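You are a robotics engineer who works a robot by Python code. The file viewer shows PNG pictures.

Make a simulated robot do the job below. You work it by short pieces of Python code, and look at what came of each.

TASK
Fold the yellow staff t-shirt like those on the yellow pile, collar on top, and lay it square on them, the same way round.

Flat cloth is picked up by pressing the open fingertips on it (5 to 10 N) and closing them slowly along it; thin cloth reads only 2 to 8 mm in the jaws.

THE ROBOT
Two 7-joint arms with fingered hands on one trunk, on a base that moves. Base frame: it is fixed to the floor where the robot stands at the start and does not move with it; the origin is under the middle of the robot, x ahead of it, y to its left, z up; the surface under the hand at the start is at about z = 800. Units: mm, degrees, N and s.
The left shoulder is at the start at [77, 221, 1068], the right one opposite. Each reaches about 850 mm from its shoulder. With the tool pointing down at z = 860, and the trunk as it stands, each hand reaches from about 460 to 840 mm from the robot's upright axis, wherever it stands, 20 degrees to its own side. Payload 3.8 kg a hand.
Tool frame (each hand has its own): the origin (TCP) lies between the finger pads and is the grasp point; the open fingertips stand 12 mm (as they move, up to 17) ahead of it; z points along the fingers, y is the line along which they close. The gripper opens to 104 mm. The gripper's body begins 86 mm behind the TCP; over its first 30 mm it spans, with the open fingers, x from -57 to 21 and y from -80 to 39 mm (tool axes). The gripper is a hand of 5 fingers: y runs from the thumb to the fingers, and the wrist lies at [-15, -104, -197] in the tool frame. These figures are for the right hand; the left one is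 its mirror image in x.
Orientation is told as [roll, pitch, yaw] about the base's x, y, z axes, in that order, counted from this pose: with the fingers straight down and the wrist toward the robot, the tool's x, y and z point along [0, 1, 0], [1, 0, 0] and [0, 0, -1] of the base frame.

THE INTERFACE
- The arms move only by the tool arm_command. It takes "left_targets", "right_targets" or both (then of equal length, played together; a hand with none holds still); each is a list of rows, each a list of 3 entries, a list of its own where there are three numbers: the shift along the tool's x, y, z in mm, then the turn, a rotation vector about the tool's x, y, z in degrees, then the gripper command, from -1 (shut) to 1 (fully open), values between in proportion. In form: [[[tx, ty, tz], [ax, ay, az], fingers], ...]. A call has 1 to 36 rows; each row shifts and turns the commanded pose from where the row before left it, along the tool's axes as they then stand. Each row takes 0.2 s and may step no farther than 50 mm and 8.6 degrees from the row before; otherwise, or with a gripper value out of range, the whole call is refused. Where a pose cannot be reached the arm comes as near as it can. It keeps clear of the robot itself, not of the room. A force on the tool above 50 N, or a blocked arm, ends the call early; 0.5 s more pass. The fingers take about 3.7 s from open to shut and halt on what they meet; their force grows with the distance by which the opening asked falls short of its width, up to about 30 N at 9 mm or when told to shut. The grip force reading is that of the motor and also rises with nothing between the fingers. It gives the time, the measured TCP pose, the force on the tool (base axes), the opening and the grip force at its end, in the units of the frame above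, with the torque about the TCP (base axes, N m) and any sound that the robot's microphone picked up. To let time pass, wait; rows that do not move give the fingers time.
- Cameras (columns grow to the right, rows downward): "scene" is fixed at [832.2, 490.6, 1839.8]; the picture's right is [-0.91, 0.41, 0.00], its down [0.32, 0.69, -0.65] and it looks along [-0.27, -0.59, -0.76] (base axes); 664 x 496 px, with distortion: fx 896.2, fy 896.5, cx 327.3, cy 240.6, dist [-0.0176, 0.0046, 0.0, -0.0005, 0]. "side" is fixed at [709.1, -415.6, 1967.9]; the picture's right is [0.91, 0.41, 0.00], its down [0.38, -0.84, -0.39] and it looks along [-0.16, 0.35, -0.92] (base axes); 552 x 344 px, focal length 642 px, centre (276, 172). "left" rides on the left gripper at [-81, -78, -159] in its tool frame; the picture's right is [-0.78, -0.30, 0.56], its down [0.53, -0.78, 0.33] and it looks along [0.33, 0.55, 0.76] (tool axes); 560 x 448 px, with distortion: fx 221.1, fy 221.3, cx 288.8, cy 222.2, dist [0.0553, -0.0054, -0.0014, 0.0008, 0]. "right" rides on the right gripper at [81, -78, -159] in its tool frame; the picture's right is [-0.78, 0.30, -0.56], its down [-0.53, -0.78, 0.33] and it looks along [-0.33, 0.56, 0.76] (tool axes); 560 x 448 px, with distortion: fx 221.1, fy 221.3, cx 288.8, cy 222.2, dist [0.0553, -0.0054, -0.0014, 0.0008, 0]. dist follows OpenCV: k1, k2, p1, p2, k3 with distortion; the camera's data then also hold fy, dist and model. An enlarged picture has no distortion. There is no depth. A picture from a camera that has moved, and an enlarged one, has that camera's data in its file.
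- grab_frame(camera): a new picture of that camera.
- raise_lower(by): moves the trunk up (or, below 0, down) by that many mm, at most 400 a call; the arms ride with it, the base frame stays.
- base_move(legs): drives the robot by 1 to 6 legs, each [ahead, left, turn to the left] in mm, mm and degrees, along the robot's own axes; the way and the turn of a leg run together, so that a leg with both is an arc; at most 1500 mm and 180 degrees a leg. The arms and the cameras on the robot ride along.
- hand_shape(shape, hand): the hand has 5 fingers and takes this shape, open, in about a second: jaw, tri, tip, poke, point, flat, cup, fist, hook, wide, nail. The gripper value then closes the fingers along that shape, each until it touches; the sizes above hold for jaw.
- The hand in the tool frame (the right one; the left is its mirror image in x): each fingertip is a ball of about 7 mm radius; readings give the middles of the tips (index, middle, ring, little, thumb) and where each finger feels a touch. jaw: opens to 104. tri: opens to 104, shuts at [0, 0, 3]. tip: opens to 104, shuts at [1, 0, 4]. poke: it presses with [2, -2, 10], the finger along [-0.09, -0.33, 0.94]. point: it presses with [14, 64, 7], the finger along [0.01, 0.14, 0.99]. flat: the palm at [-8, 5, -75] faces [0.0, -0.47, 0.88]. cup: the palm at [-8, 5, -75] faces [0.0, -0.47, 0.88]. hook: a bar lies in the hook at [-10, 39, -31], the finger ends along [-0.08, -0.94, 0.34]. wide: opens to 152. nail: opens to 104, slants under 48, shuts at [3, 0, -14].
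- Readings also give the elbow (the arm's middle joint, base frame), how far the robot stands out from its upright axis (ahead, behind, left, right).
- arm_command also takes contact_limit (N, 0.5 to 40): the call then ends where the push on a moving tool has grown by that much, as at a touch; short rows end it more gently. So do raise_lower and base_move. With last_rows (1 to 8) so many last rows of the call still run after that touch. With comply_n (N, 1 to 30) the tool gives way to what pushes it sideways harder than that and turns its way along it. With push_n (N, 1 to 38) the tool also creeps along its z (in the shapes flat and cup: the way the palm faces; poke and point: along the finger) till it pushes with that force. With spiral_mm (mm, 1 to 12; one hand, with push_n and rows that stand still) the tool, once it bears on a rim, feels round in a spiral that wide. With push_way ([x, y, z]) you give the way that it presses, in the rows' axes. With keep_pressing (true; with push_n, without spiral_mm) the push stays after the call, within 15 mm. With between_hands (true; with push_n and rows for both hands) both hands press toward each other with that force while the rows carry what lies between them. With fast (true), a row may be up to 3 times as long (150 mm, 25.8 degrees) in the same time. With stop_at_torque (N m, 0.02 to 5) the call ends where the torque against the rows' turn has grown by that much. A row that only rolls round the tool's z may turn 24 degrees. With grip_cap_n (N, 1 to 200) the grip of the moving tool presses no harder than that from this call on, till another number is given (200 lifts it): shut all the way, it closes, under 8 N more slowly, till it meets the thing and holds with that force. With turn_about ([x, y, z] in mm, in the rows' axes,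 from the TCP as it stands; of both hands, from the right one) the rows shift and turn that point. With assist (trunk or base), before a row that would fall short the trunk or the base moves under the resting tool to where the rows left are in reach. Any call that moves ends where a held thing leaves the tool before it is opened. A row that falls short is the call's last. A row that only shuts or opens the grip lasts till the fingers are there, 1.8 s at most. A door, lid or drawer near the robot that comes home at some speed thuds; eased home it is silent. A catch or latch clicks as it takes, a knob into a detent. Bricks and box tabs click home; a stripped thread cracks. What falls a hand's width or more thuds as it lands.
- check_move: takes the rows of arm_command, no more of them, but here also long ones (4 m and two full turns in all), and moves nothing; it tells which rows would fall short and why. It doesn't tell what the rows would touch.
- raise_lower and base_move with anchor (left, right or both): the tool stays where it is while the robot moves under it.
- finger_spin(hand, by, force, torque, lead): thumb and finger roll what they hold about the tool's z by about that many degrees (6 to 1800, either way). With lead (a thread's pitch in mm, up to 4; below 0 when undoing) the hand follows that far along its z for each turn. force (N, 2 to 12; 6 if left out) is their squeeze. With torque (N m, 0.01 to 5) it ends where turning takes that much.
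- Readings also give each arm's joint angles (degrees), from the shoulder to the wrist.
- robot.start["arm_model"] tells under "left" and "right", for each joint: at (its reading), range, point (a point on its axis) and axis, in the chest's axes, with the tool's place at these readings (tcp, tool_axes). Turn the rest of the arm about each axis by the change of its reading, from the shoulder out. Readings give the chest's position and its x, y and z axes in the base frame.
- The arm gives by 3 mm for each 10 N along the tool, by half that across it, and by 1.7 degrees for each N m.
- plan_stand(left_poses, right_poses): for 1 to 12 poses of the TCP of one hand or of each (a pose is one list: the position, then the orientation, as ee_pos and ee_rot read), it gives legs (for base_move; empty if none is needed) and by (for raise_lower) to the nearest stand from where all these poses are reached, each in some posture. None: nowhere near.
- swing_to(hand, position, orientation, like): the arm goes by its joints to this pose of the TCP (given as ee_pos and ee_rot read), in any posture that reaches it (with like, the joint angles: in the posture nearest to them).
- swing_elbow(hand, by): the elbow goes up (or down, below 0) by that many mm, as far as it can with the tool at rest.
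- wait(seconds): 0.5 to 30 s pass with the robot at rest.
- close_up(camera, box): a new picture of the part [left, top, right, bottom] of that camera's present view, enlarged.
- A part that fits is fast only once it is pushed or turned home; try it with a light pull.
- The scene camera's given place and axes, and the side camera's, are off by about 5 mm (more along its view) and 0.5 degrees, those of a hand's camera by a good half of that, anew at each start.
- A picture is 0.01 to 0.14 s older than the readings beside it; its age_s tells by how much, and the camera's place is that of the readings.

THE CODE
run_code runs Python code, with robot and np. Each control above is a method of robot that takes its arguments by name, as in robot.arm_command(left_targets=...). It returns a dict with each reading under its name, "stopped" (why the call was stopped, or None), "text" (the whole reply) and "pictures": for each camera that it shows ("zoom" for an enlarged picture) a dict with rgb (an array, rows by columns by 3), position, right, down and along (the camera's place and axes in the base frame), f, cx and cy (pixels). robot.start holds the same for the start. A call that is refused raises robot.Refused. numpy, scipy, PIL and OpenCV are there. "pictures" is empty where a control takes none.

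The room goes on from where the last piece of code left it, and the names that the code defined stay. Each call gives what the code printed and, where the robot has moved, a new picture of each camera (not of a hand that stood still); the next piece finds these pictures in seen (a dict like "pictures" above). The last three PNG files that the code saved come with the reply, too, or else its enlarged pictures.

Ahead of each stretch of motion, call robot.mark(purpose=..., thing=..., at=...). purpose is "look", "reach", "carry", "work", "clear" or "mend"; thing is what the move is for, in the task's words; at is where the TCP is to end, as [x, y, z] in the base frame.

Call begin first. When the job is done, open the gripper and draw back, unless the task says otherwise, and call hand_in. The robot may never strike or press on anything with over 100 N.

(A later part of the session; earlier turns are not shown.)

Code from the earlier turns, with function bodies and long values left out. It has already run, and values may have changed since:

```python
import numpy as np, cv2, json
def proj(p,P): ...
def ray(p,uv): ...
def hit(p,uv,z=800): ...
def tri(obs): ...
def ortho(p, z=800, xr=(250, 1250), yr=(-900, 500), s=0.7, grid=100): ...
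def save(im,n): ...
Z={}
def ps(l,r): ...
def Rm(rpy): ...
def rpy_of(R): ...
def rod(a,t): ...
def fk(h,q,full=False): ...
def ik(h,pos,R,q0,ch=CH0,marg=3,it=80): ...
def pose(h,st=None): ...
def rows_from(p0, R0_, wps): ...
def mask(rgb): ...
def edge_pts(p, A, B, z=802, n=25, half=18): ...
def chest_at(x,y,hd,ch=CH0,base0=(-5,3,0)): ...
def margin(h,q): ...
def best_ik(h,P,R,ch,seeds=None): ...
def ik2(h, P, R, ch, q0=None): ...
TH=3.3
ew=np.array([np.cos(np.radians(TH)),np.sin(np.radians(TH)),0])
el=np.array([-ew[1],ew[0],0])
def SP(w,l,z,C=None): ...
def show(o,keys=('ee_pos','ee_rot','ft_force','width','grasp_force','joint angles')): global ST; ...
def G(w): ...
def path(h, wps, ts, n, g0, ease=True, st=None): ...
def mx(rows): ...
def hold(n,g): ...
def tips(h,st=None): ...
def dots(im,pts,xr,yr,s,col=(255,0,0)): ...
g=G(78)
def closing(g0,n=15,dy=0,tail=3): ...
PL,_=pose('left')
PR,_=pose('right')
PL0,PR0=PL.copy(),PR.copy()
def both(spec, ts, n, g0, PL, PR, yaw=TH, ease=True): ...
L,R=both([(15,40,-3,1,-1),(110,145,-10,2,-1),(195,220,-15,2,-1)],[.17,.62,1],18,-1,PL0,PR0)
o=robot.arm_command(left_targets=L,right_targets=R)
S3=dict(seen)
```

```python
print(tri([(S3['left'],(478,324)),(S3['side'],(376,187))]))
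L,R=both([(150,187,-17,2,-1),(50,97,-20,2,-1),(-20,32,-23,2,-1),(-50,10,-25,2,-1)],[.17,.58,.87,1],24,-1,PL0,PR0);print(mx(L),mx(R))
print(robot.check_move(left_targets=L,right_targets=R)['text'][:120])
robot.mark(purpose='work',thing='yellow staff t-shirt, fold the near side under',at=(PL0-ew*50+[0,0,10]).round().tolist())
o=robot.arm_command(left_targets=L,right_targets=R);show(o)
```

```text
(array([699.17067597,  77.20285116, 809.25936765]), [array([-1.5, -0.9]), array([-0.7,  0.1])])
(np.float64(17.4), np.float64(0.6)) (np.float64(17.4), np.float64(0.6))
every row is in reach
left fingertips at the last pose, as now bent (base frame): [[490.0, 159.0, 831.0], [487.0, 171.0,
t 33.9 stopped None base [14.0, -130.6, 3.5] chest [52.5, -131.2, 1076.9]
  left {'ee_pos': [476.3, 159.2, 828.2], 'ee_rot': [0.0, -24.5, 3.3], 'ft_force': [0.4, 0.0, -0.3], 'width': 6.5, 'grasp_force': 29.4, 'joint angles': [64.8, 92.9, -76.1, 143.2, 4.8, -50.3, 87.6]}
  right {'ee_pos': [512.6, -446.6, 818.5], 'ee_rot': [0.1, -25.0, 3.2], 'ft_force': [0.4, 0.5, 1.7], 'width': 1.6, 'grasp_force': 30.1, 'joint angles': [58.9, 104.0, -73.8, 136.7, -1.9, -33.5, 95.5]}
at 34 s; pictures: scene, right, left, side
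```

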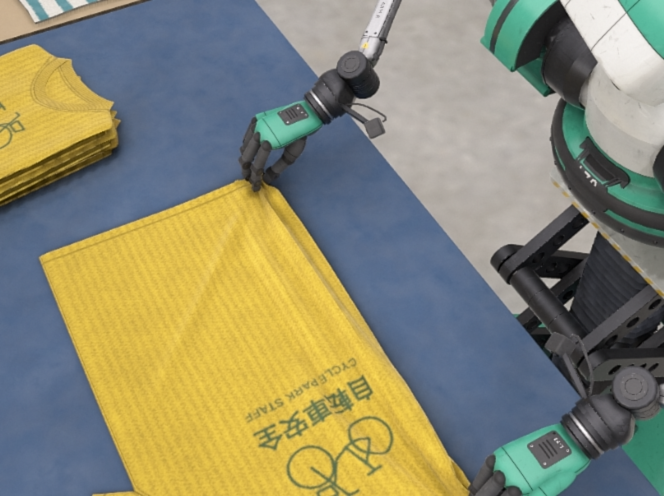

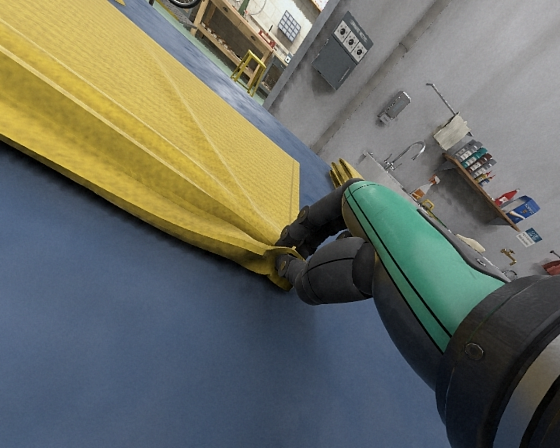

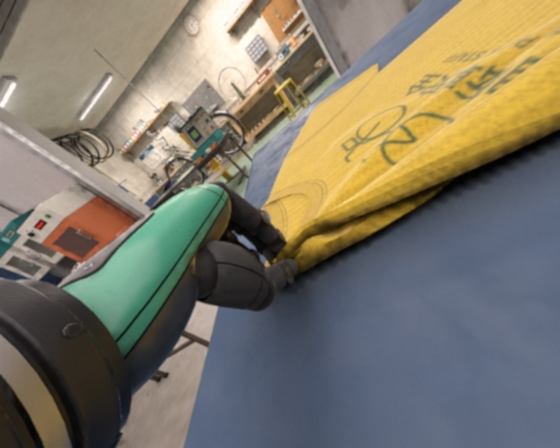

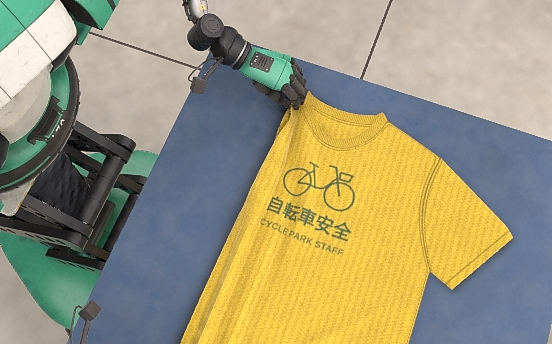

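```python
g=G(52)
L,R=both([(-54,11,-22,2,g),(-64,14,-14,2,g),(-64,32,-8,2,g),(-30,85,0,2,g)],[.08,.55,.72,1],14,g,PL0,PR0,ease=False);print(mx(L),mx(R))
print(robot.check_move(left_targets=L,right_targets=R)['text'][:60])
robot.mark(purpose='clear',thing='yellow staff t-shirt, near fold',at=(PL0-ew*30+[0,0,85]).round().tolist())
o=robot.arm_command(left_targets=L,right_targets=R);show(o)
```

```text
(np.float64(21.1), np.float64(2.5)) (np.float64(21.1), np.float64(2.7))
every row is in reach
left fingertips at the last pose, as n
t 37.9 stopped None base [14.1, -130.6, 3.5] chest [53.0, -131.4, 1075.8]
  left {'ee_pos': [497.9, 160.8, 902.2], 'ee_rot': [0.0, -0.3, 3.1], 'ft_force': [-0.1, -0.1, -0.1], 'width': 52.4, 'grasp_force': 0.0, 'joint angles': [85.7, 79.8, -64.9, 128.5, 64.0, -72.9, 50.4]}
  right {'ee_pos': [532.4, -446.8, 894.1], 'ee_rot': [0.1, 0.0, 3.1], 'ft_force': [-0.1, -0.1, 0.0], 'width': 52.6, 'grasp_force': 0.0, 'joint angles': [58.1, 90.7, -40.0, 123.8, 70.9, -63.0, 38.4]}
at 38 s; pictures: scene, right, left, side
```

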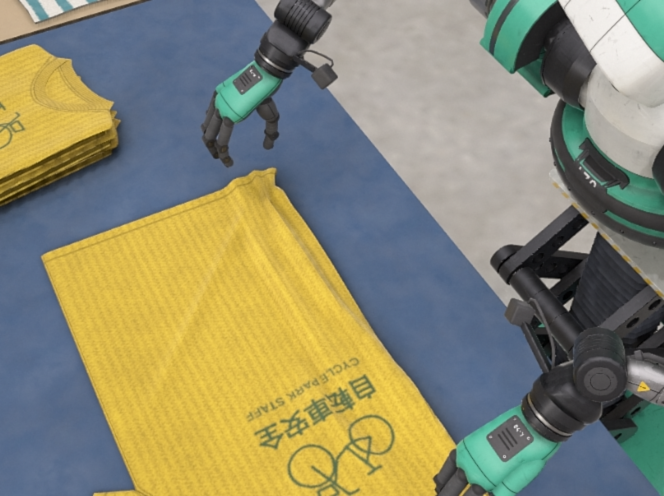

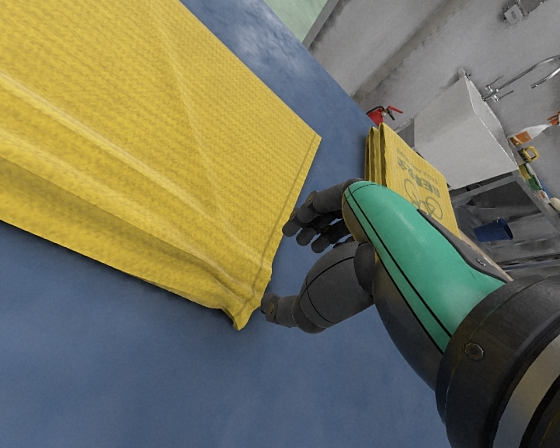

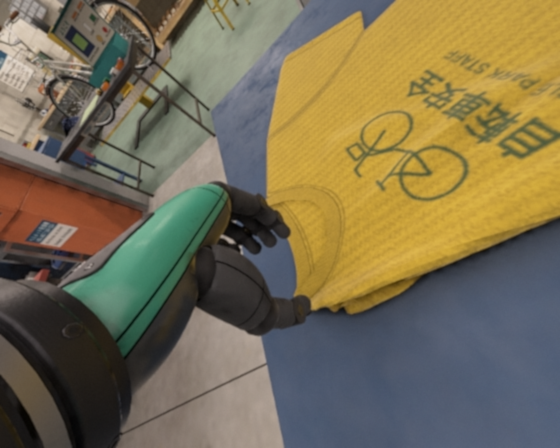

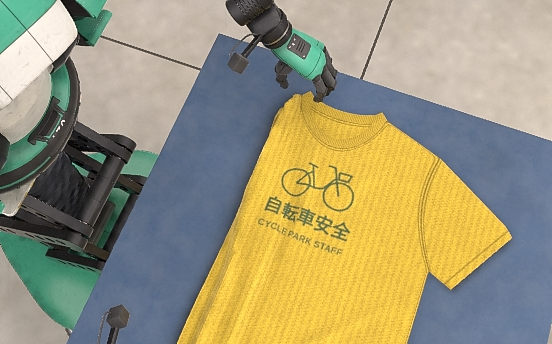

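```python
S4=dict(seen)
xr=(380,1020);yr=(-520,300)
save(ortho(S4['side'],806,xr,yr,1.3,50),'o_a.png');save(ortho(S4['scene'],806,xr,yr,1.3,50),'o_b.png')
a=robot.close_up(camera='side',box=[220,80,340,200])['pictures']['zoom']['rgb'];b=robot.close_up(camera='left',box=[260,190,480,350])['pictures']['zoom']['rgb'];c=robot.close_up(camera='right',box=[100,190,320,350])['pictures']['zoom']['rgb']
W=max(x.shape[1] for x in (a,b,c));pad=lambda x:np.pad(x,((0,0),(0,W-x.shape[1]),(0,0)))
save(np.vstack([pad(a),pad(b),pad(c)]),'o_c.png')
```

```text
at 38 s; pictures: o_a.png, o_b.png, o_c.png
```

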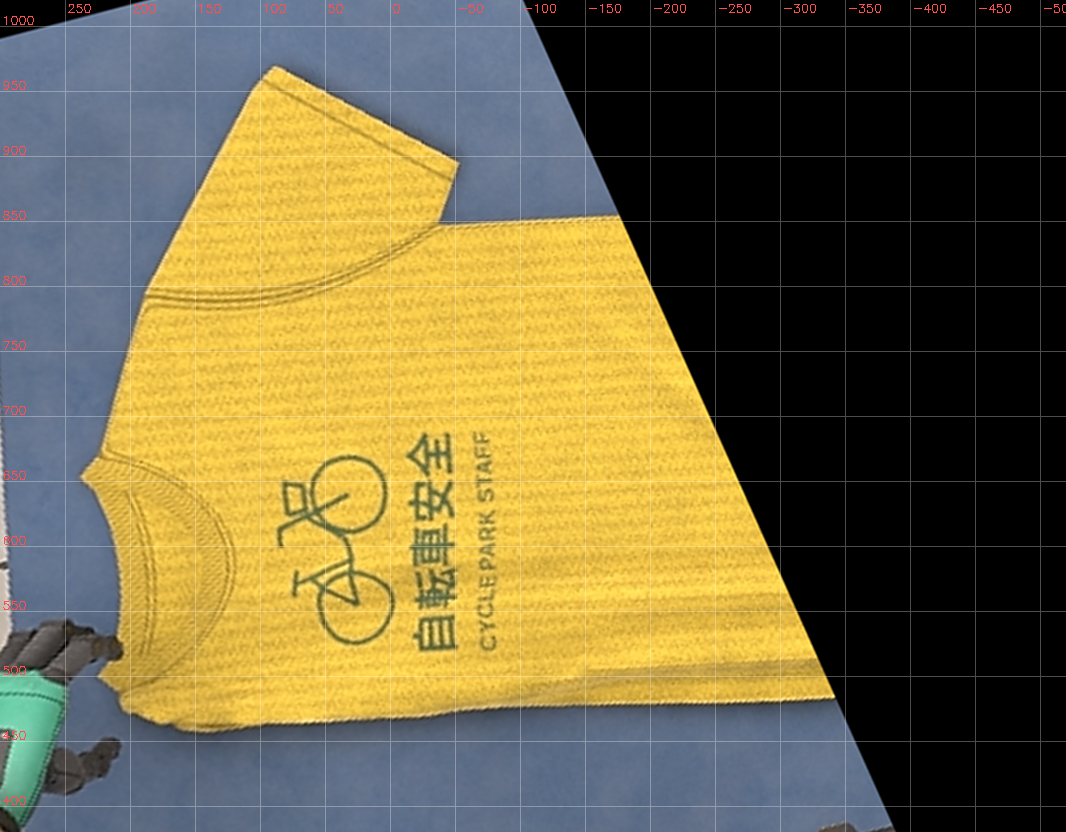

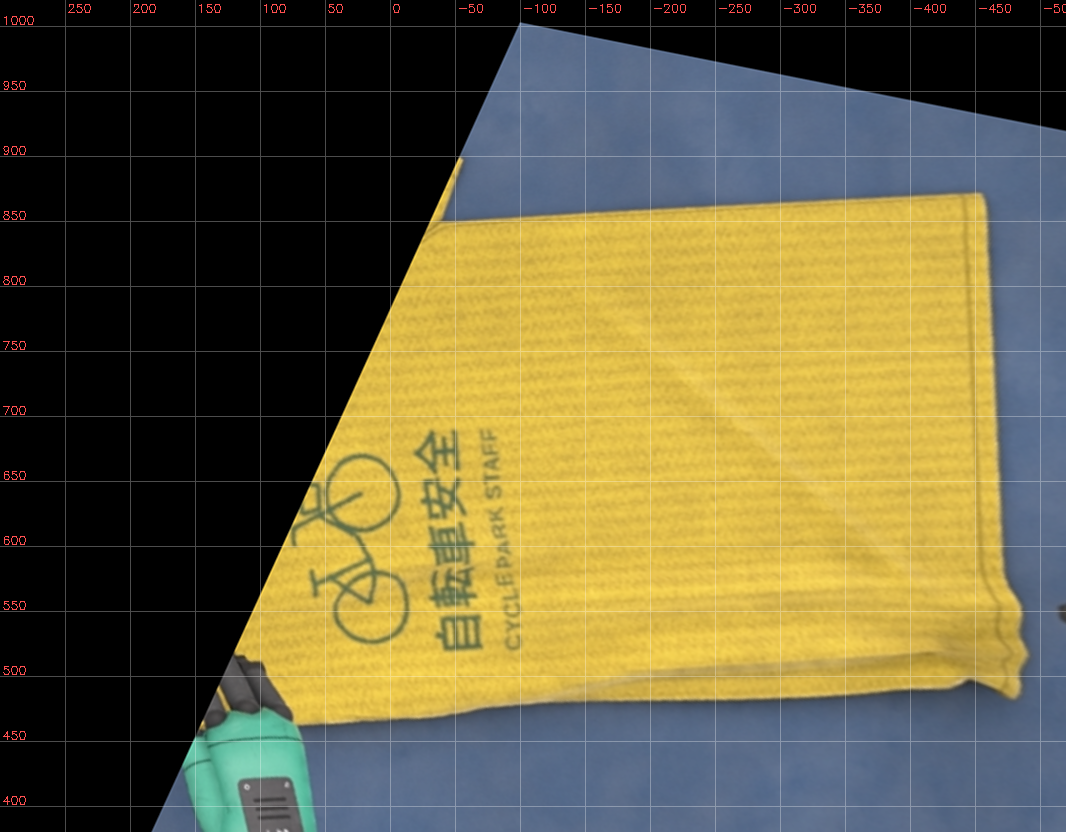

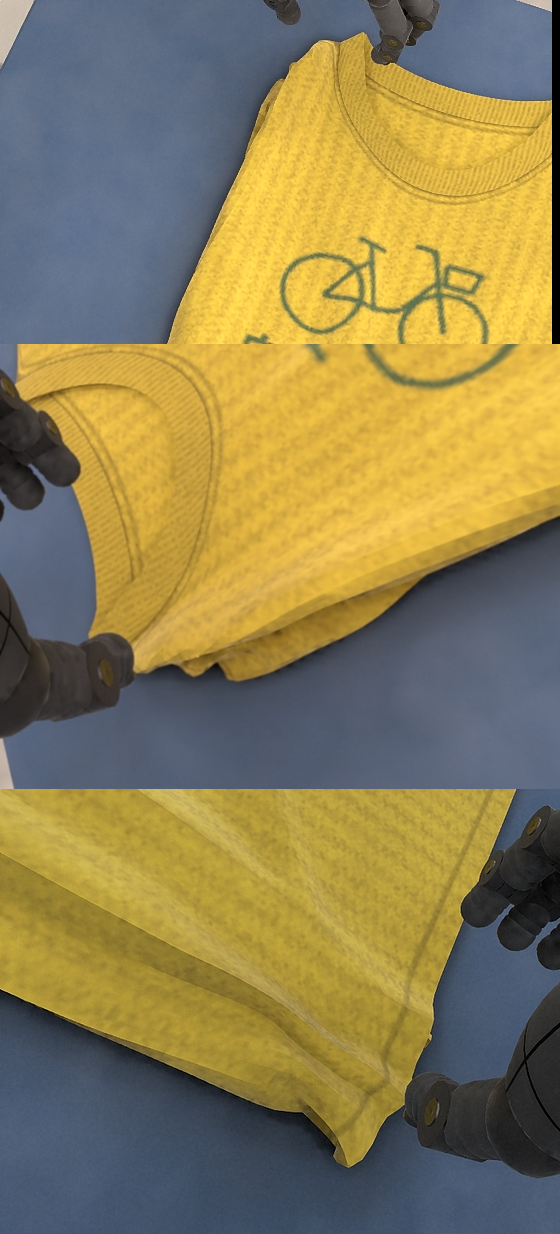

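```python
C1=np.array([601.,-100.,0])
GL=SP(142,255,0,C1);GR=SP(142,-340,0,C1);print(GL,GR)
g=G(56)
L=path('left',[(GL+[-70,-2,885],[0,-1,TH],g),(GL+[0,0,830],[0,-1.6,TH],g)],[.62,1],11,G(52))
R=path('right',[(GR+[-70,-4,877],[0,0,TH],g),(GR+[0,0,822],[0,-0.3,TH],g)],[.62,1],11,G(52))
print(mx(L),mx(R))
robot.mark(purpose='reach',thing='yellow staff t-shirt, far side at shoulder and hem',at=[float(GL[0]),float(GL[1]),817])
o=robot.arm_command(left_targets=L,right_targets=R);show(o,('ee_pos','ee_rot','ft_force','width','fingertips','joint angles'))
pc=o['pictures']
xr=(620,920);a=dots(ortho(pc['left'],805,xr,(50,280),2,50),tips('left'),xr,(50,280),2)
b=dots(ortho(pc['right'],802,xr,(-550,-320),2,50),tips('right'),xr,(-550,-320),2)
save(np.hstack([a,b]),'o_t.png')
Z['pf3']=robot.close_up(camera='right',box=[380,110,560,330])['pictures']['zoom'];save(Z['pf3']['rgb'],'z_pf3.png')
```

```text
[728.08571108 162.75125506   0.        ] [ 762.33630713 -431.26212582    0.        ]
(np.float64(27.8), np.float64(0.2)) (np.float64(27.8), np.float64(0.1))
t 40.7 stopped None base [14.1, -130.6, 3.5] chest [52.9, -131.4, 1076.3]
  left {'ee_pos': [727.6, 163.6, 830.7], 'ee_rot': [-0.1, -1.3, 3.5], 'ft_force': [0.2, 0.4, -0.5], 'width': 55.1, 'fingertips': [[-5.8, 33.8, 3.6], [11.1, 35.5, 4.0], [27.9, 35.1, -0.1], [43.4, 36.8, -12.0], [0.4, -35.6, 2.6]], 'joint angles': [87.1, 39.7, -69.0, 68.3, 56.4, -60.3, 30.0]}
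  right {'ee_pos': [762.1, -430.9, 822.4], 'ee_rot': [0.1, -0.3, 3.4], 'ft_force': [-0.3, 0.0, 0.1], 'width': 55.3, 'fingertips': [[6.0, 35.0, 4.3], [-11.1, 35.5, 4.2], [-26.4, 34.8, 0.4], [-43.1, 38.2, -12.0], [-0.4, -35.7, 3.2]], 'joint angles': [76.9, 39.9, -47.6, 61.0, 52.9, -63.2, 11.9]}
Traceback (most recent call last):
  File "code23", line 11, in <module>
    xr=(620,920);a=dots(ortho(pc['left'],805,xr,(50,280),2,50),tips('left'),xr,(50,280),2)
                              ~~^^^^^^^^
KeyError: 'left'
at 41 s; pictures: scene, right, left, side
```

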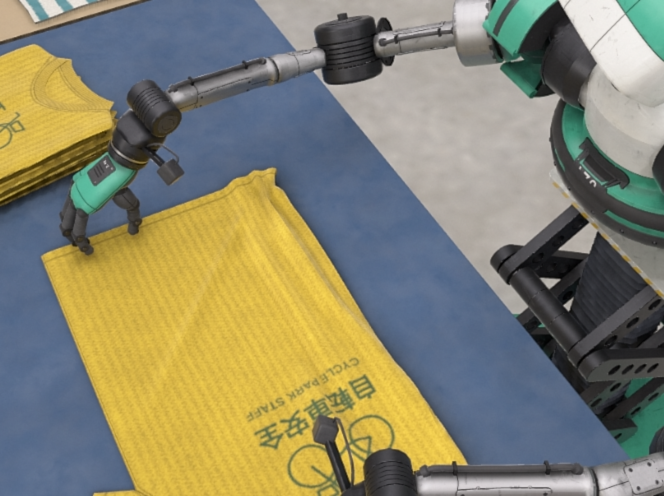

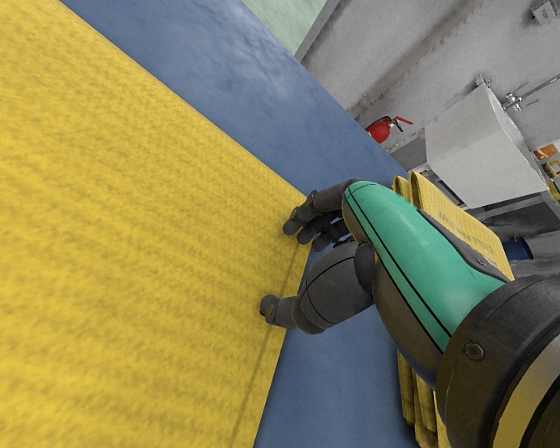

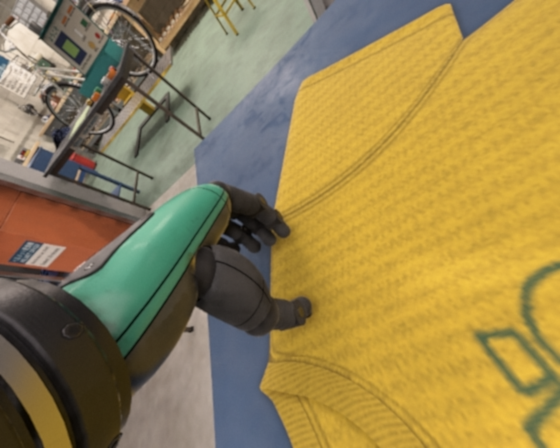

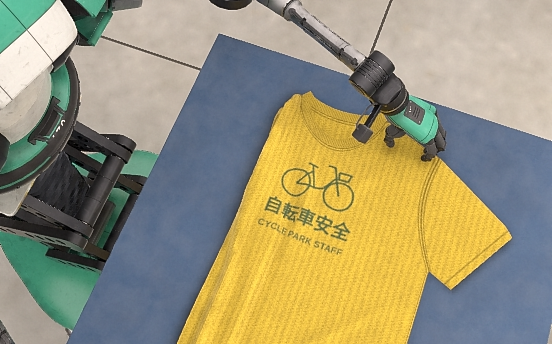

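```python
S5=dict(seen)
xr=(620,920);a=dots(ortho(S5['left'],807,xr,(50,280),2,50),tips('left'),xr,(50,280),2)
b=dots(ortho(S5['right'],800,xr,(-550,-320),2,50),tips('right'),xr,(-550,-320),2)
save(np.hstack([a,b]),'o_t.png')
Z['pf3']=robot.close_up(camera='right',box=[380,150,540,290])['pictures']['zoom'];save(Z['pf3']['rgb'],'z_pf3.png')
```

```text
at 41 s; pictures: o_t.png, z_pf3.png
```

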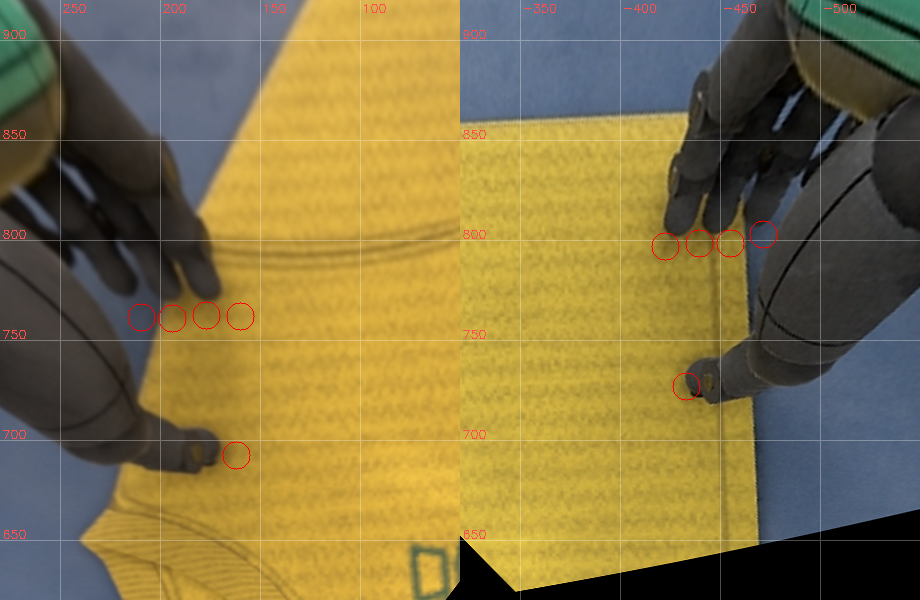

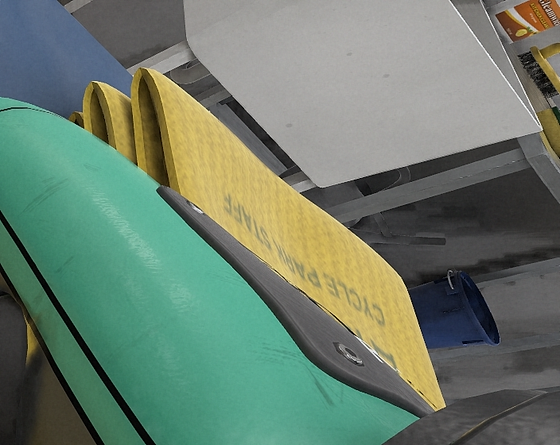

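```python
print('far-left',tri([(Z['pf'],(167,55)),(Z['pf2'],(207,31)),(Z['pf3'],(141,68))]))
print('far-right',tri([(Z['pf'],(387,241)),(Z['pf2'],(343,168)),(Z['pf3'],(403,281))]))
print('text F',tri([(Z['pf'],(226,150)),(Z['pf3'],(227,198))]),'text C',tri([(Z['pf'],(362,262)),(Z['pf3'],(379,318))]))
g=G(56)
robot.mark(purpose='work',thing='yellow staff t-shirt, pinch the far fold line',at=[701,161,817])
L=[[[0,0,3.5],[0,0,0],g]]*2+hold(4,g);R=[[[0,0,3.5],[0,0,0],g]]*2+hold(4,g)
o=robot.arm_command(left_targets=L,right_targets=R,push_n=7);show(o,('ee_pos','ee_rot','ft_force','wrist_torque','width'))
```

```text
far-left (array([1008.09066587, -563.0092616 ,  846.2481744 ]), [array([ 3.5, -2.1]), array([-2.7,  0.1]), array([0.1, 2.7])])
far-right (array([1038.89461822, -802.01784438,  859.29229267]), [array([-1.3, -2.3]), array([4.1, 0.6]), array([-6.2,  1.1])])
text F (array([ 969.62517135, -627.2333317 ,  848.95865119]), [array([ 2.9, -2.2]), array([-4.3,  2.6])]) text C (array([1002.05386938, -784.5993826 ,  851.24665184]), [array([ 1.6, -1.1]), array([-2.3,  1.1])])
t 42.1 stopped None base [14.0, -130.6, 3.5] chest [51.1, -131.4, 1076.3]
  left {'ee_pos': [727.3, 163.7, 819.3], 'ee_rot': [-0.2, -1.3, 3.5], 'ft_force': [0.3, -0.1, 7.8], 'wrist_torque': [0.01, 0.25, -0.02], 'width': 55.6}
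  right {'ee_pos': [761.9, -431.2, 809.9], 'ee_rot': [0.1, -0.4, 3.4], 'ft_force': [0.8, -0.7, 6.4], 'wrist_torque': [0.0, 0.12, 0.04], 'width': 55.3}
at 42 s; pictures: scene, right, left, side
```

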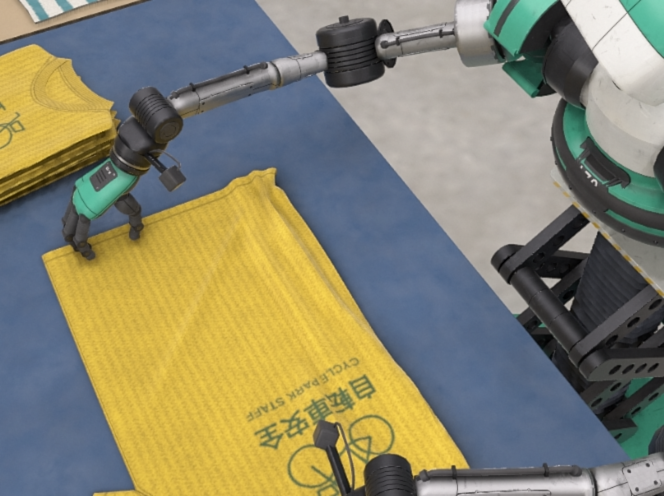

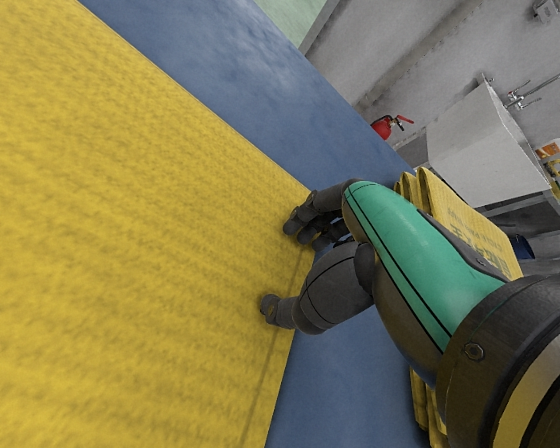

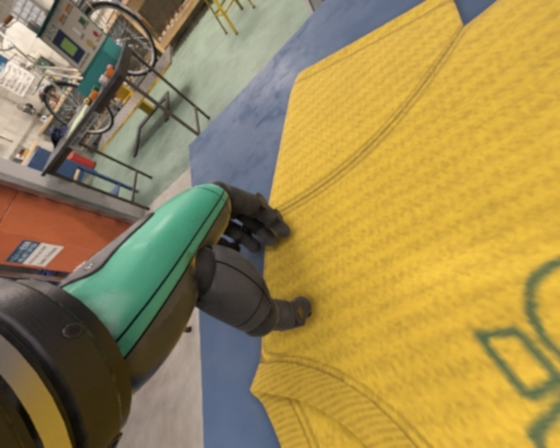

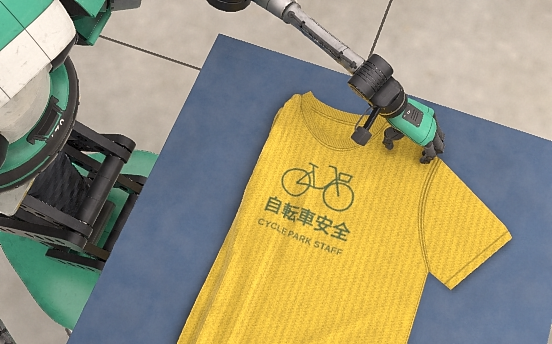

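```python
def closing2(g0,tilt,n=16,dy=-27,tail=3):
    gs=np.linspace(g0,-1,n+1)[1:]
    return [[[0,0,0],[tilt,0,0],g0],[[0,0,0],[0,0,0],g0]]+[[[0,dy/n,0],[0,0,0],float(x)] for x in gs]+hold(tail,-1)
o=robot.arm_command(left_targets=closing2(g,1.3),right_targets=closing2(g,0.4),push_n=7);show(o,('ee_pos','ee_rot','ft_force','width','grasp_force','fingertips'))
a=robot.close_up(camera='scene',box=[20,170,220,320]);b=robot.close_up(camera='side',box=[330,90,510,202])
```

```text
t 46.9 stopped None base [14.0, -130.5, 3.5] chest [50.6, -130.9, 1076.4]
  left {'ee_pos': [700.9, 163.5, 819.8], 'ee_rot': [-0.4, -0.8, 3.6], 'ft_force': [-0.2, 1.9, 7.7], 'width': 5.9, 'grasp_force': 30.3, 'fingertips': [[-7.5, 12.6, 3.3], [11.4, 10.0, 2.7], [28.5, 7.3, 1.5], [42.4, 9.1, -12.1], [-2.9, -0.5, -0.4]]}
  right {'ee_pos': [734.8, -430.9, 809.8], 'ee_rot': [0.0, -0.5, 3.5], 'ft_force': [-0.5, 1.5, 7.8], 'width': 5.8, 'grasp_force': 29.5, 'fingertips': [[6.0, 14.4, 4.0], [-12.3, 11.5, 3.5], [-27.3, 6.3, -0.1], [-43.6, 8.9, -12.2], [0.5, 2.8, -2.0]]}
at 48 s; pictures: scene, right, left, side, 082_zoom.png, 083_zoom.png
```

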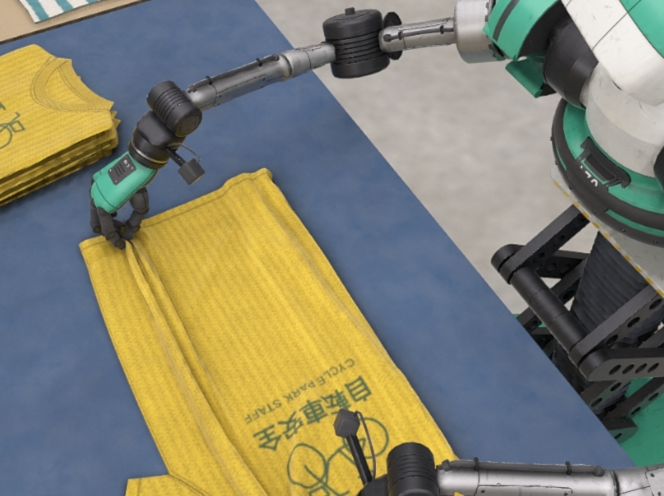

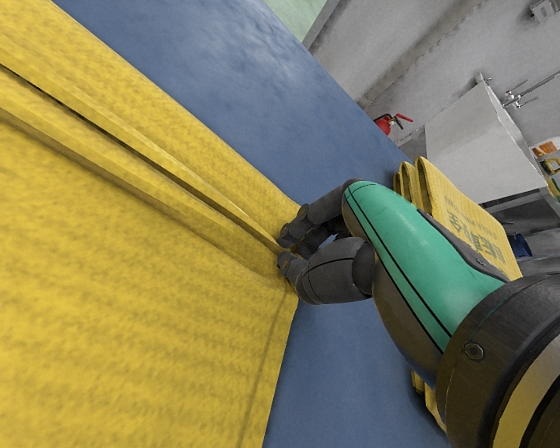

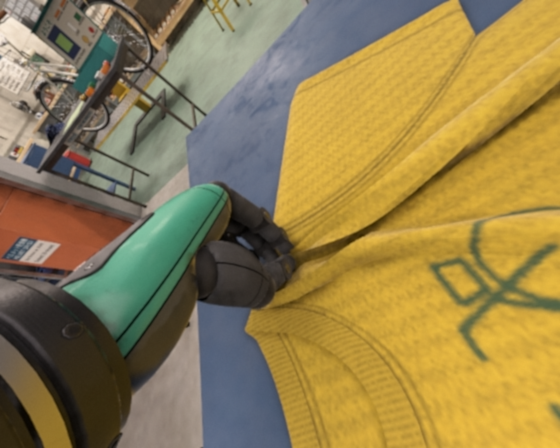

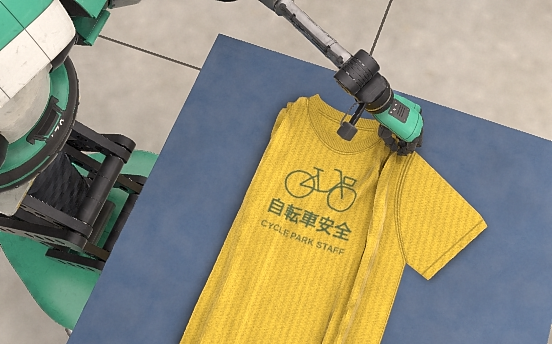

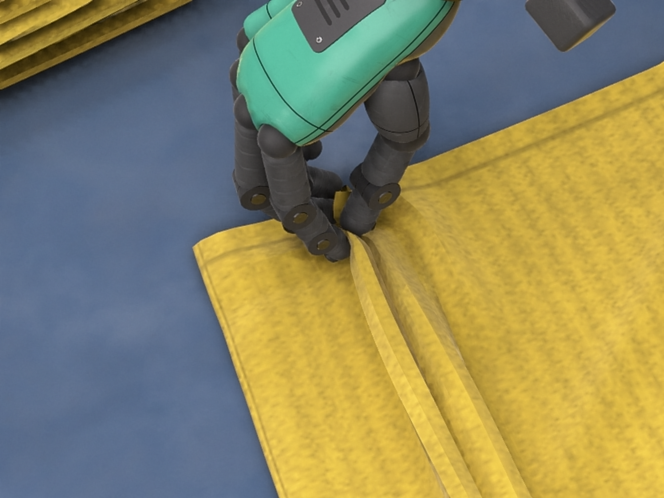

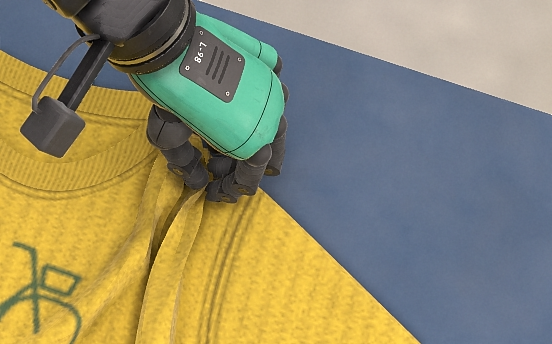

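```python
PL1,_=pose('left');PR1,_=pose('right')
L,R=both([(-14,28,-2,0,-1),(-45,70,-4,1,-1),(-120,160,-7,1,-1),(-195,226,-9,1,-1),(-245,242,-10,1,-1)],[.16,.3,.6,.85,1],24,-1,PL1,PR1);print(mx(L),mx(R))
t=robot.check_move(left_targets=L,right_targets=R)['text'];print(t[:200])
if t.startswith('every'):
    robot.mark(purpose='work',thing='yellow staff t-shirt, fold the far side under',at=(PL1-ew*245+[0,0,242]).round().tolist())
    o=robot.arm_command(left_targets=L,right_targets=R);show(o)
```

```text
(np.float64(20.8), np.float64(0.7)) (np.float64(20.8), np.float64(0.7))
every row is in reach
left fingertips at the last pose, as now bent (base frame): [[473.0, 145.0, 1056.0], [468.0, 161.0, 1056.0], [462.0, 177.0, 1057.0], [461.0, 191.0, 1071.0], [459.0, 147.0, 1058.0
t 53.1 stopped None base [14.1, -130.6, 3.5] chest [52.6, -131.6, 1076.3]
  left {'ee_pos': [457.9, 148.2, 1056.6], 'ee_rot': [0.2, -9.6, 3.4], 'ft_force': [0.0, -0.2, -0.8], 'width': 5.6, 'grasp_force': 30.6, 'joint angles': [96.5, 79.6, -47.1, 133.4, 76.7, -88.4, 50.5]}
  right {'ee_pos': [492.4, -446.8, 1047.2], 'ee_rot': [0.1, -9.6, 3.0], 'ft_force': [0.0, 0.6, 0.0], 'width': 4.0, 'grasp_force': 29.7, 'joint angles': [70.0, 101.5, -28.0, 129.2, 87.4, -69.0, 36.2]}
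at 53 s; pictures: scene, right, left, side
```

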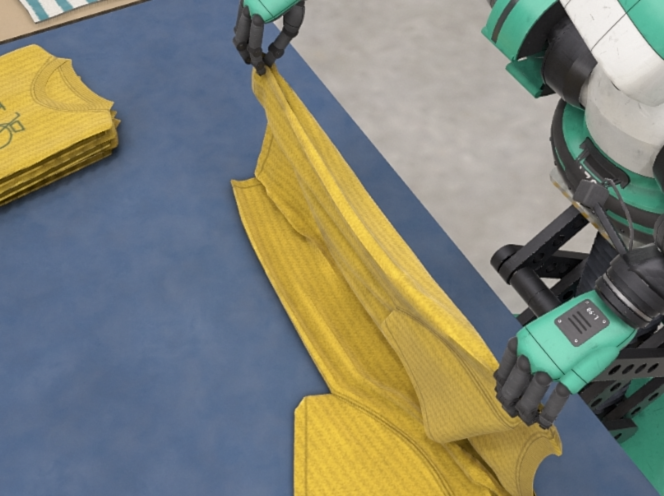

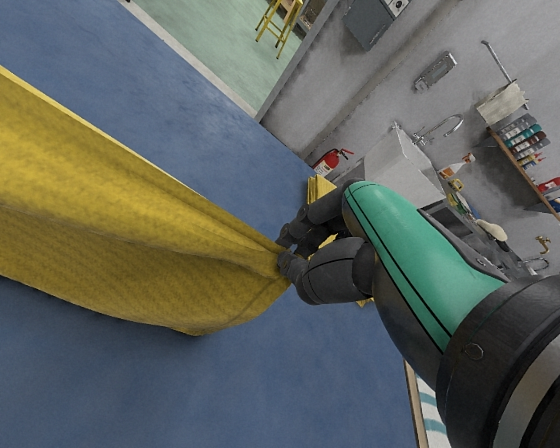

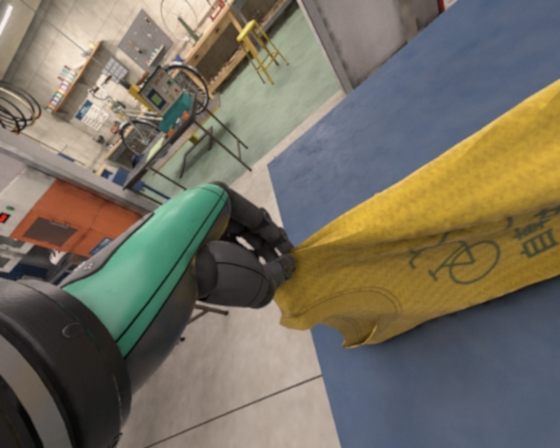

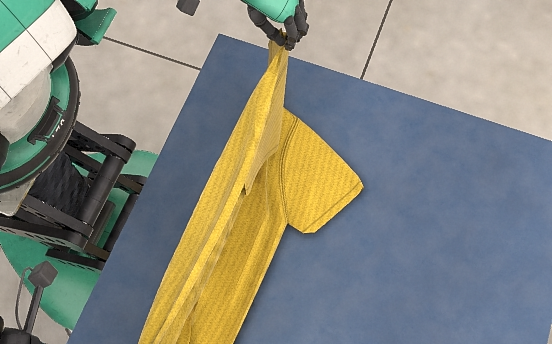

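```python
S6=dict(seen)
a=robot.close_up(camera='scene',box=[290,260,600,496]);b=robot.close_up(camera='side',box=[150,20,400,280])
print([hit(S6['scene'],uv,803).round() for uv in [(231,180),(258,178),(330,393),(296,405)]],[hit(S6['side'],uv,803).round() for uv in [(363,186),(287,224),(232,343),(285,110)]])
save(a['pictures']['zoom']['rgb'],'z_a.png');save(b['pictures']['zoom']['rgb'],'z_b.png')
save(ortho(S6['left'],807,(300,700),(-200,300),1.5,50),'o_a.png')
```

```text
[array([ 557., -487.,  803.]), array([ 516., -474.,  803.]), array([575., -65., 803.]), array([623., -67., 803.])] [array([676.,  72., 803.]), array([573., -59., 803.]), array([ 573., -301.,  803.]), array([470., 163., 803.])]
at 54 s; pictures: z_a.png, z_b.png, o_a.png
```

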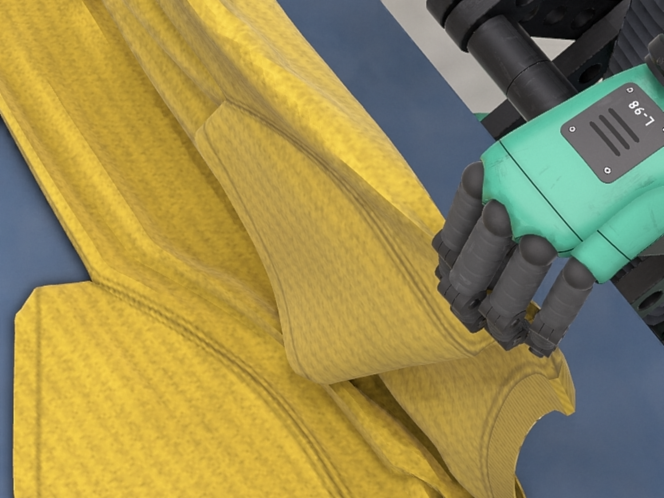

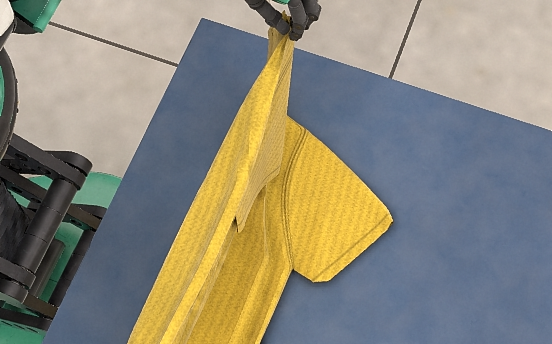

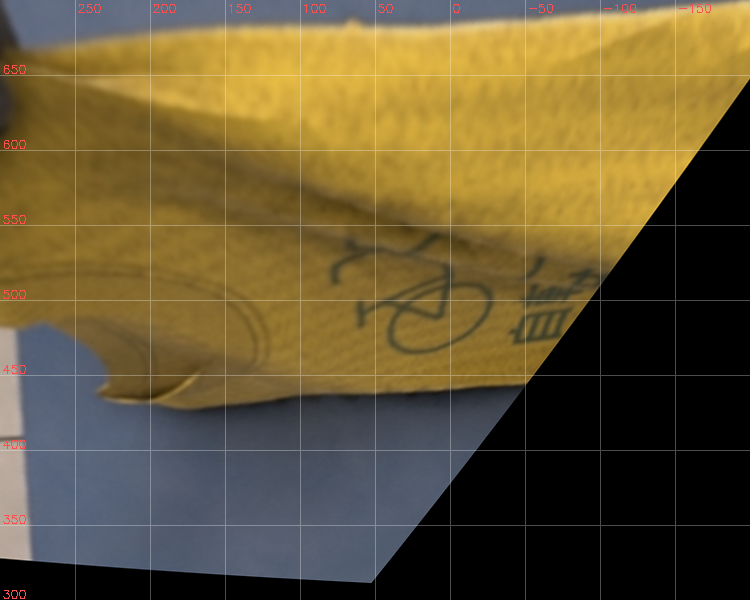

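```python
spec=[(-205,210,-7,1,-1),(-110,103,0,1,-1),(-45,38,8,1,-1),(0,8,14,1,-1)]
L,R=both(spec,[.16,.58,.84,1],26,-1,PL1+ew*5,PR1-ew*1);print(mx(L),mx(R))
t=robot.check_move(left_targets=L,right_targets=R)['text'];print(t[:200])
if t.startswith('every'):
    robot.mark(purpose='work',thing='yellow staff t-shirt, fold the far side under',at=(PL1+ew*5+[0,0,8]).round().tolist())
    o=robot.arm_command(left_targets=L,right_targets=R);show(o)
```

```text
(np.float64(16.9), np.float64(1.4)) (np.float64(17.1), np.float64(1.4))
every row is in reach
left fingertips at the last pose, as now bent (base frame): [[718.0, 161.0, 821.0], [714.0, 177.0, 823.0], [710.0, 193.0, 826.0], [714.0, 207.0, 838.0], [707.0, 163.0, 829.0]]
ri
t 60.0 stopped None base [14.0, -130.6, 3.5] chest [52.7, -131.5, 1076.5]
  left {'ee_pos': [705.8, 164.3, 828.1], 'ee_rot': [0.1, 14.0, 3.1], 'ft_force': [-0.1, -0.1, -0.1], 'width': 5.6, 'grasp_force': 29.9, 'joint angles': [90.8, 31.8, -67.3, 54.0, 64.2, -74.3, 19.4]}
  right {'ee_pos': [733.6, -431.3, 818.6], 'ee_rot': [-0.1, 14.1, 3.7], 'ft_force': [-0.4, -0.1, 0.4], 'width': 4.0, 'grasp_force': 30.0, 'joint angles': [82.1, 33.9, -46.7, 50.3, 53.8, -77.7, 6.0]}
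at 60 s; pictures: scene, right, left, side
```

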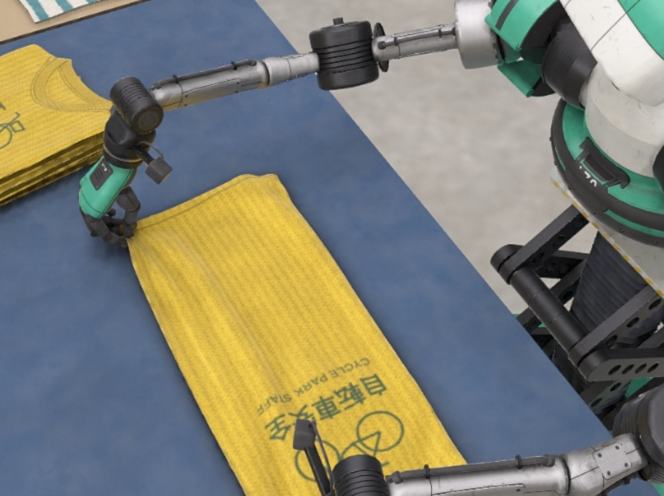

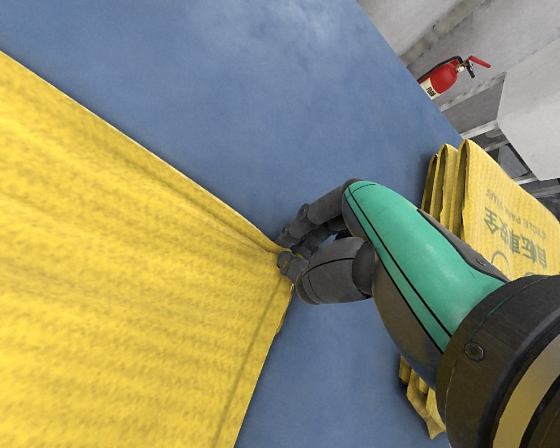

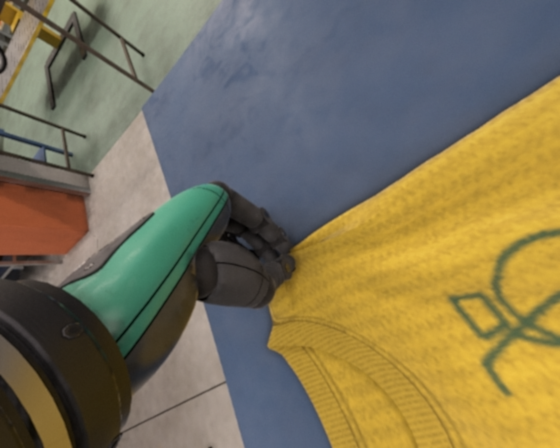

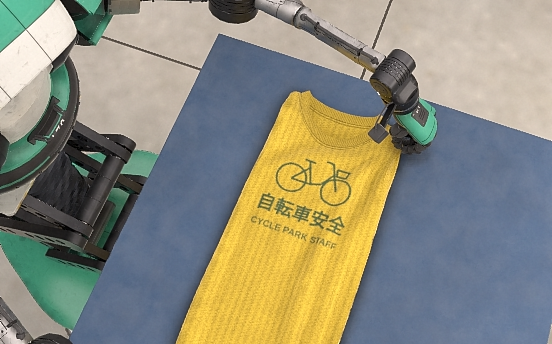

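```python
S7=dict(seen)
xr=(400,850);yr=(-520,300)
save(np.vstack([ortho(S7['side'],808,xr,yr,1.3,50),ortho(S7['scene'],808,xr,yr,1.3,50)]),'o_a.png')
Z['pf4']=robot.close_up(camera='right',box=[400,125,560,285])['pictures']['zoom'];save(Z['pf4']['rgb'],'z_pf4.png')
save(ortho(Z['pf4'],z=850,xr=(850,1120),yr=(-900,-520),s=2,grid=50),'o_pf.png')
```

```text
at 63 s; pictures: o_a.png, z_pf4.png, o_pf.png
```

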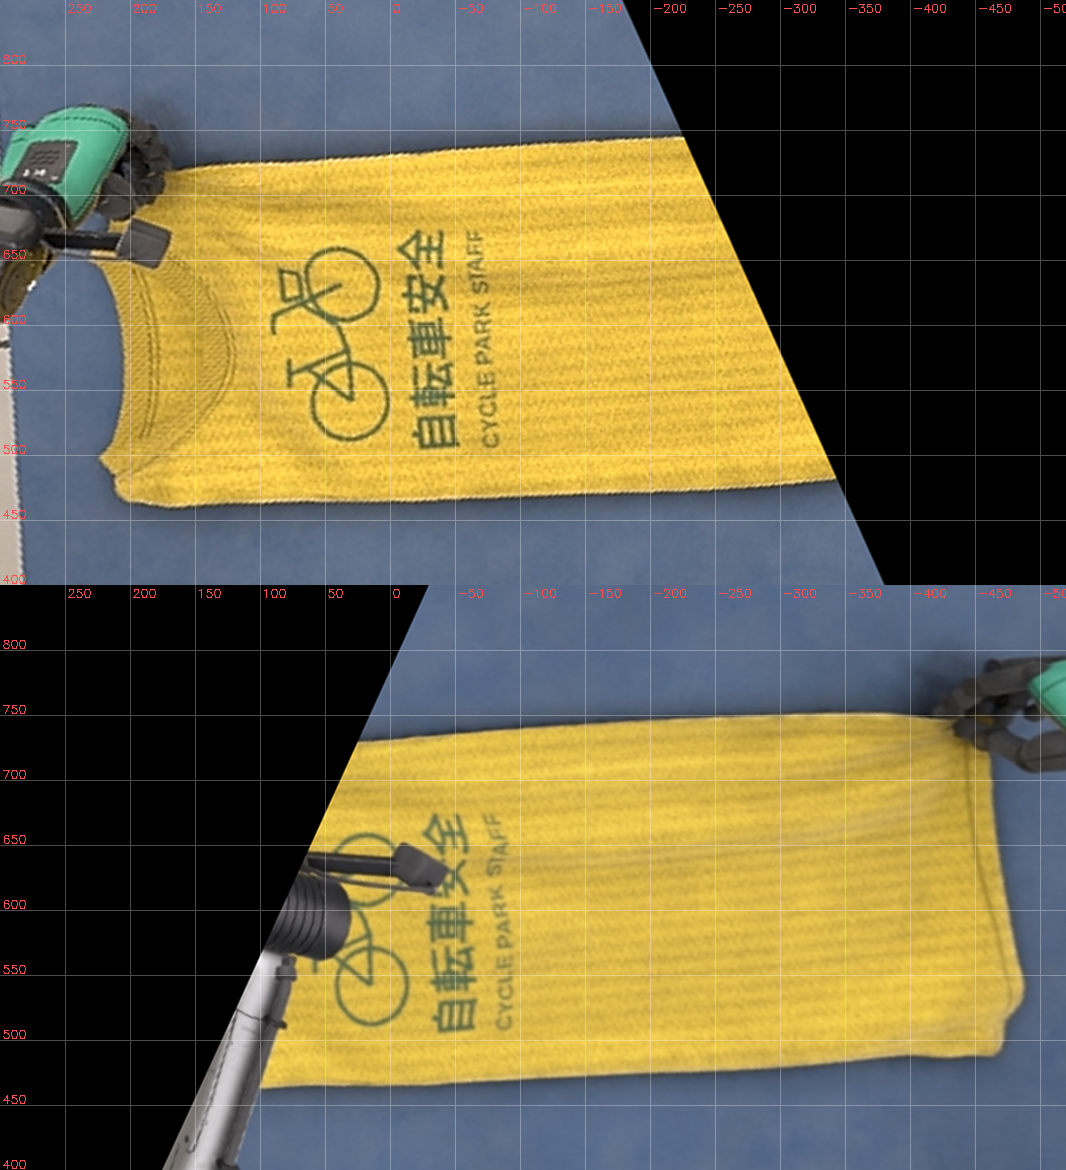

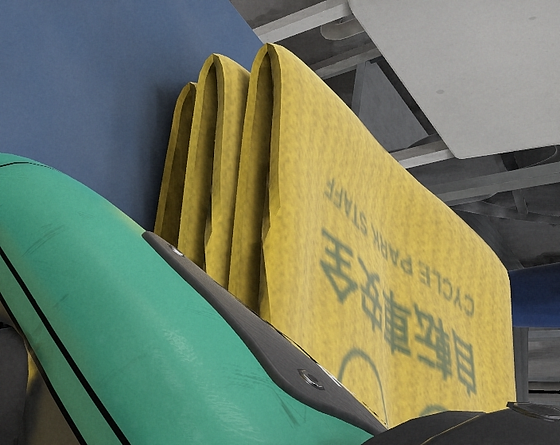

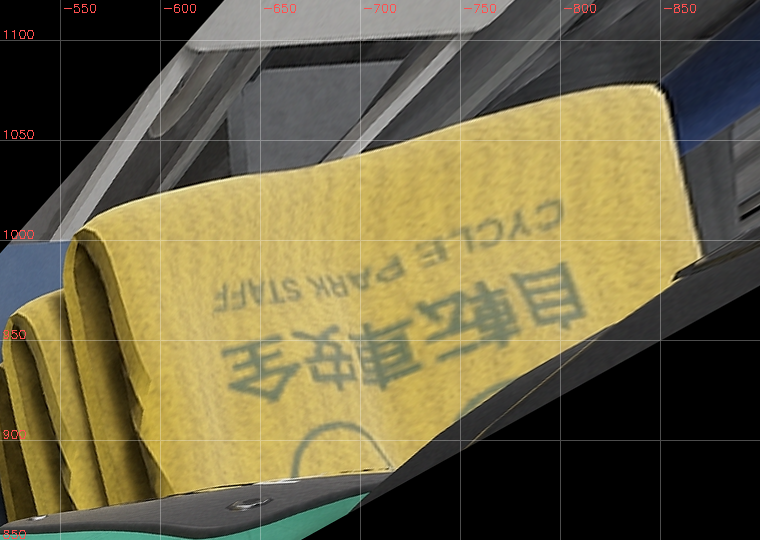

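```python
L=path('left',[(PL1+ew*27+el+[0,0,7],[0,15,TH],-1)],[1],5,-1)
R=path('right',[(PR1+ew*19-el+[0,0,7],[0,15,TH],-1)],[1],5,-1)
t=robot.check_move(left_targets=L,right_targets=R)['text'];print(t[:60])
robot.mark(purpose='work',thing='yellow staff t-shirt, draw the far fold to the pile width',at=(PL1+ew*27+[0,0,7]).round().tolist())
o=robot.arm_command(left_targets=L,right_targets=R);show(o)
a=robot.grab_frame(camera='side')['pictures']['side'];b=robot.grab_frame(camera='scene')['pictures']['scene']
save(np.vstack([ortho(a,808,xr,yr,1.3,50),ortho(b,808,xr,yr,1.3,50)]),'o_a.png')
```

```text
every row is in reach
left fingertips at the last pose, as n
t 64.2 stopped None base [14.0, -130.6, 3.5] chest [52.3, -131.4, 1076.5]
  left {'ee_pos': [727.2, 166.3, 827.5], 'ee_rot': [0.0, 14.9, 3.2], 'ft_force': [-0.1, -0.4, -0.1], 'width': 4.5, 'grasp_force': 30.3, 'joint angles': [93.6, 23.8, -66.8, 38.5, 64.7, -72.8, 12.4]}
  right {'ee_pos': [753.5, -431.3, 817.3], 'ee_rot': [-0.2, 14.8, 3.2], 'ft_force': [-0.9, 0.2, 0.9], 'width': 4.0, 'grasp_force': 30.3, 'joint angles': [87.7, 27.0, -47.5, 35.3, 52.6, -74.8, 0.7]}
at 64 s; pictures: scene, right, left, side, o_a.png
```

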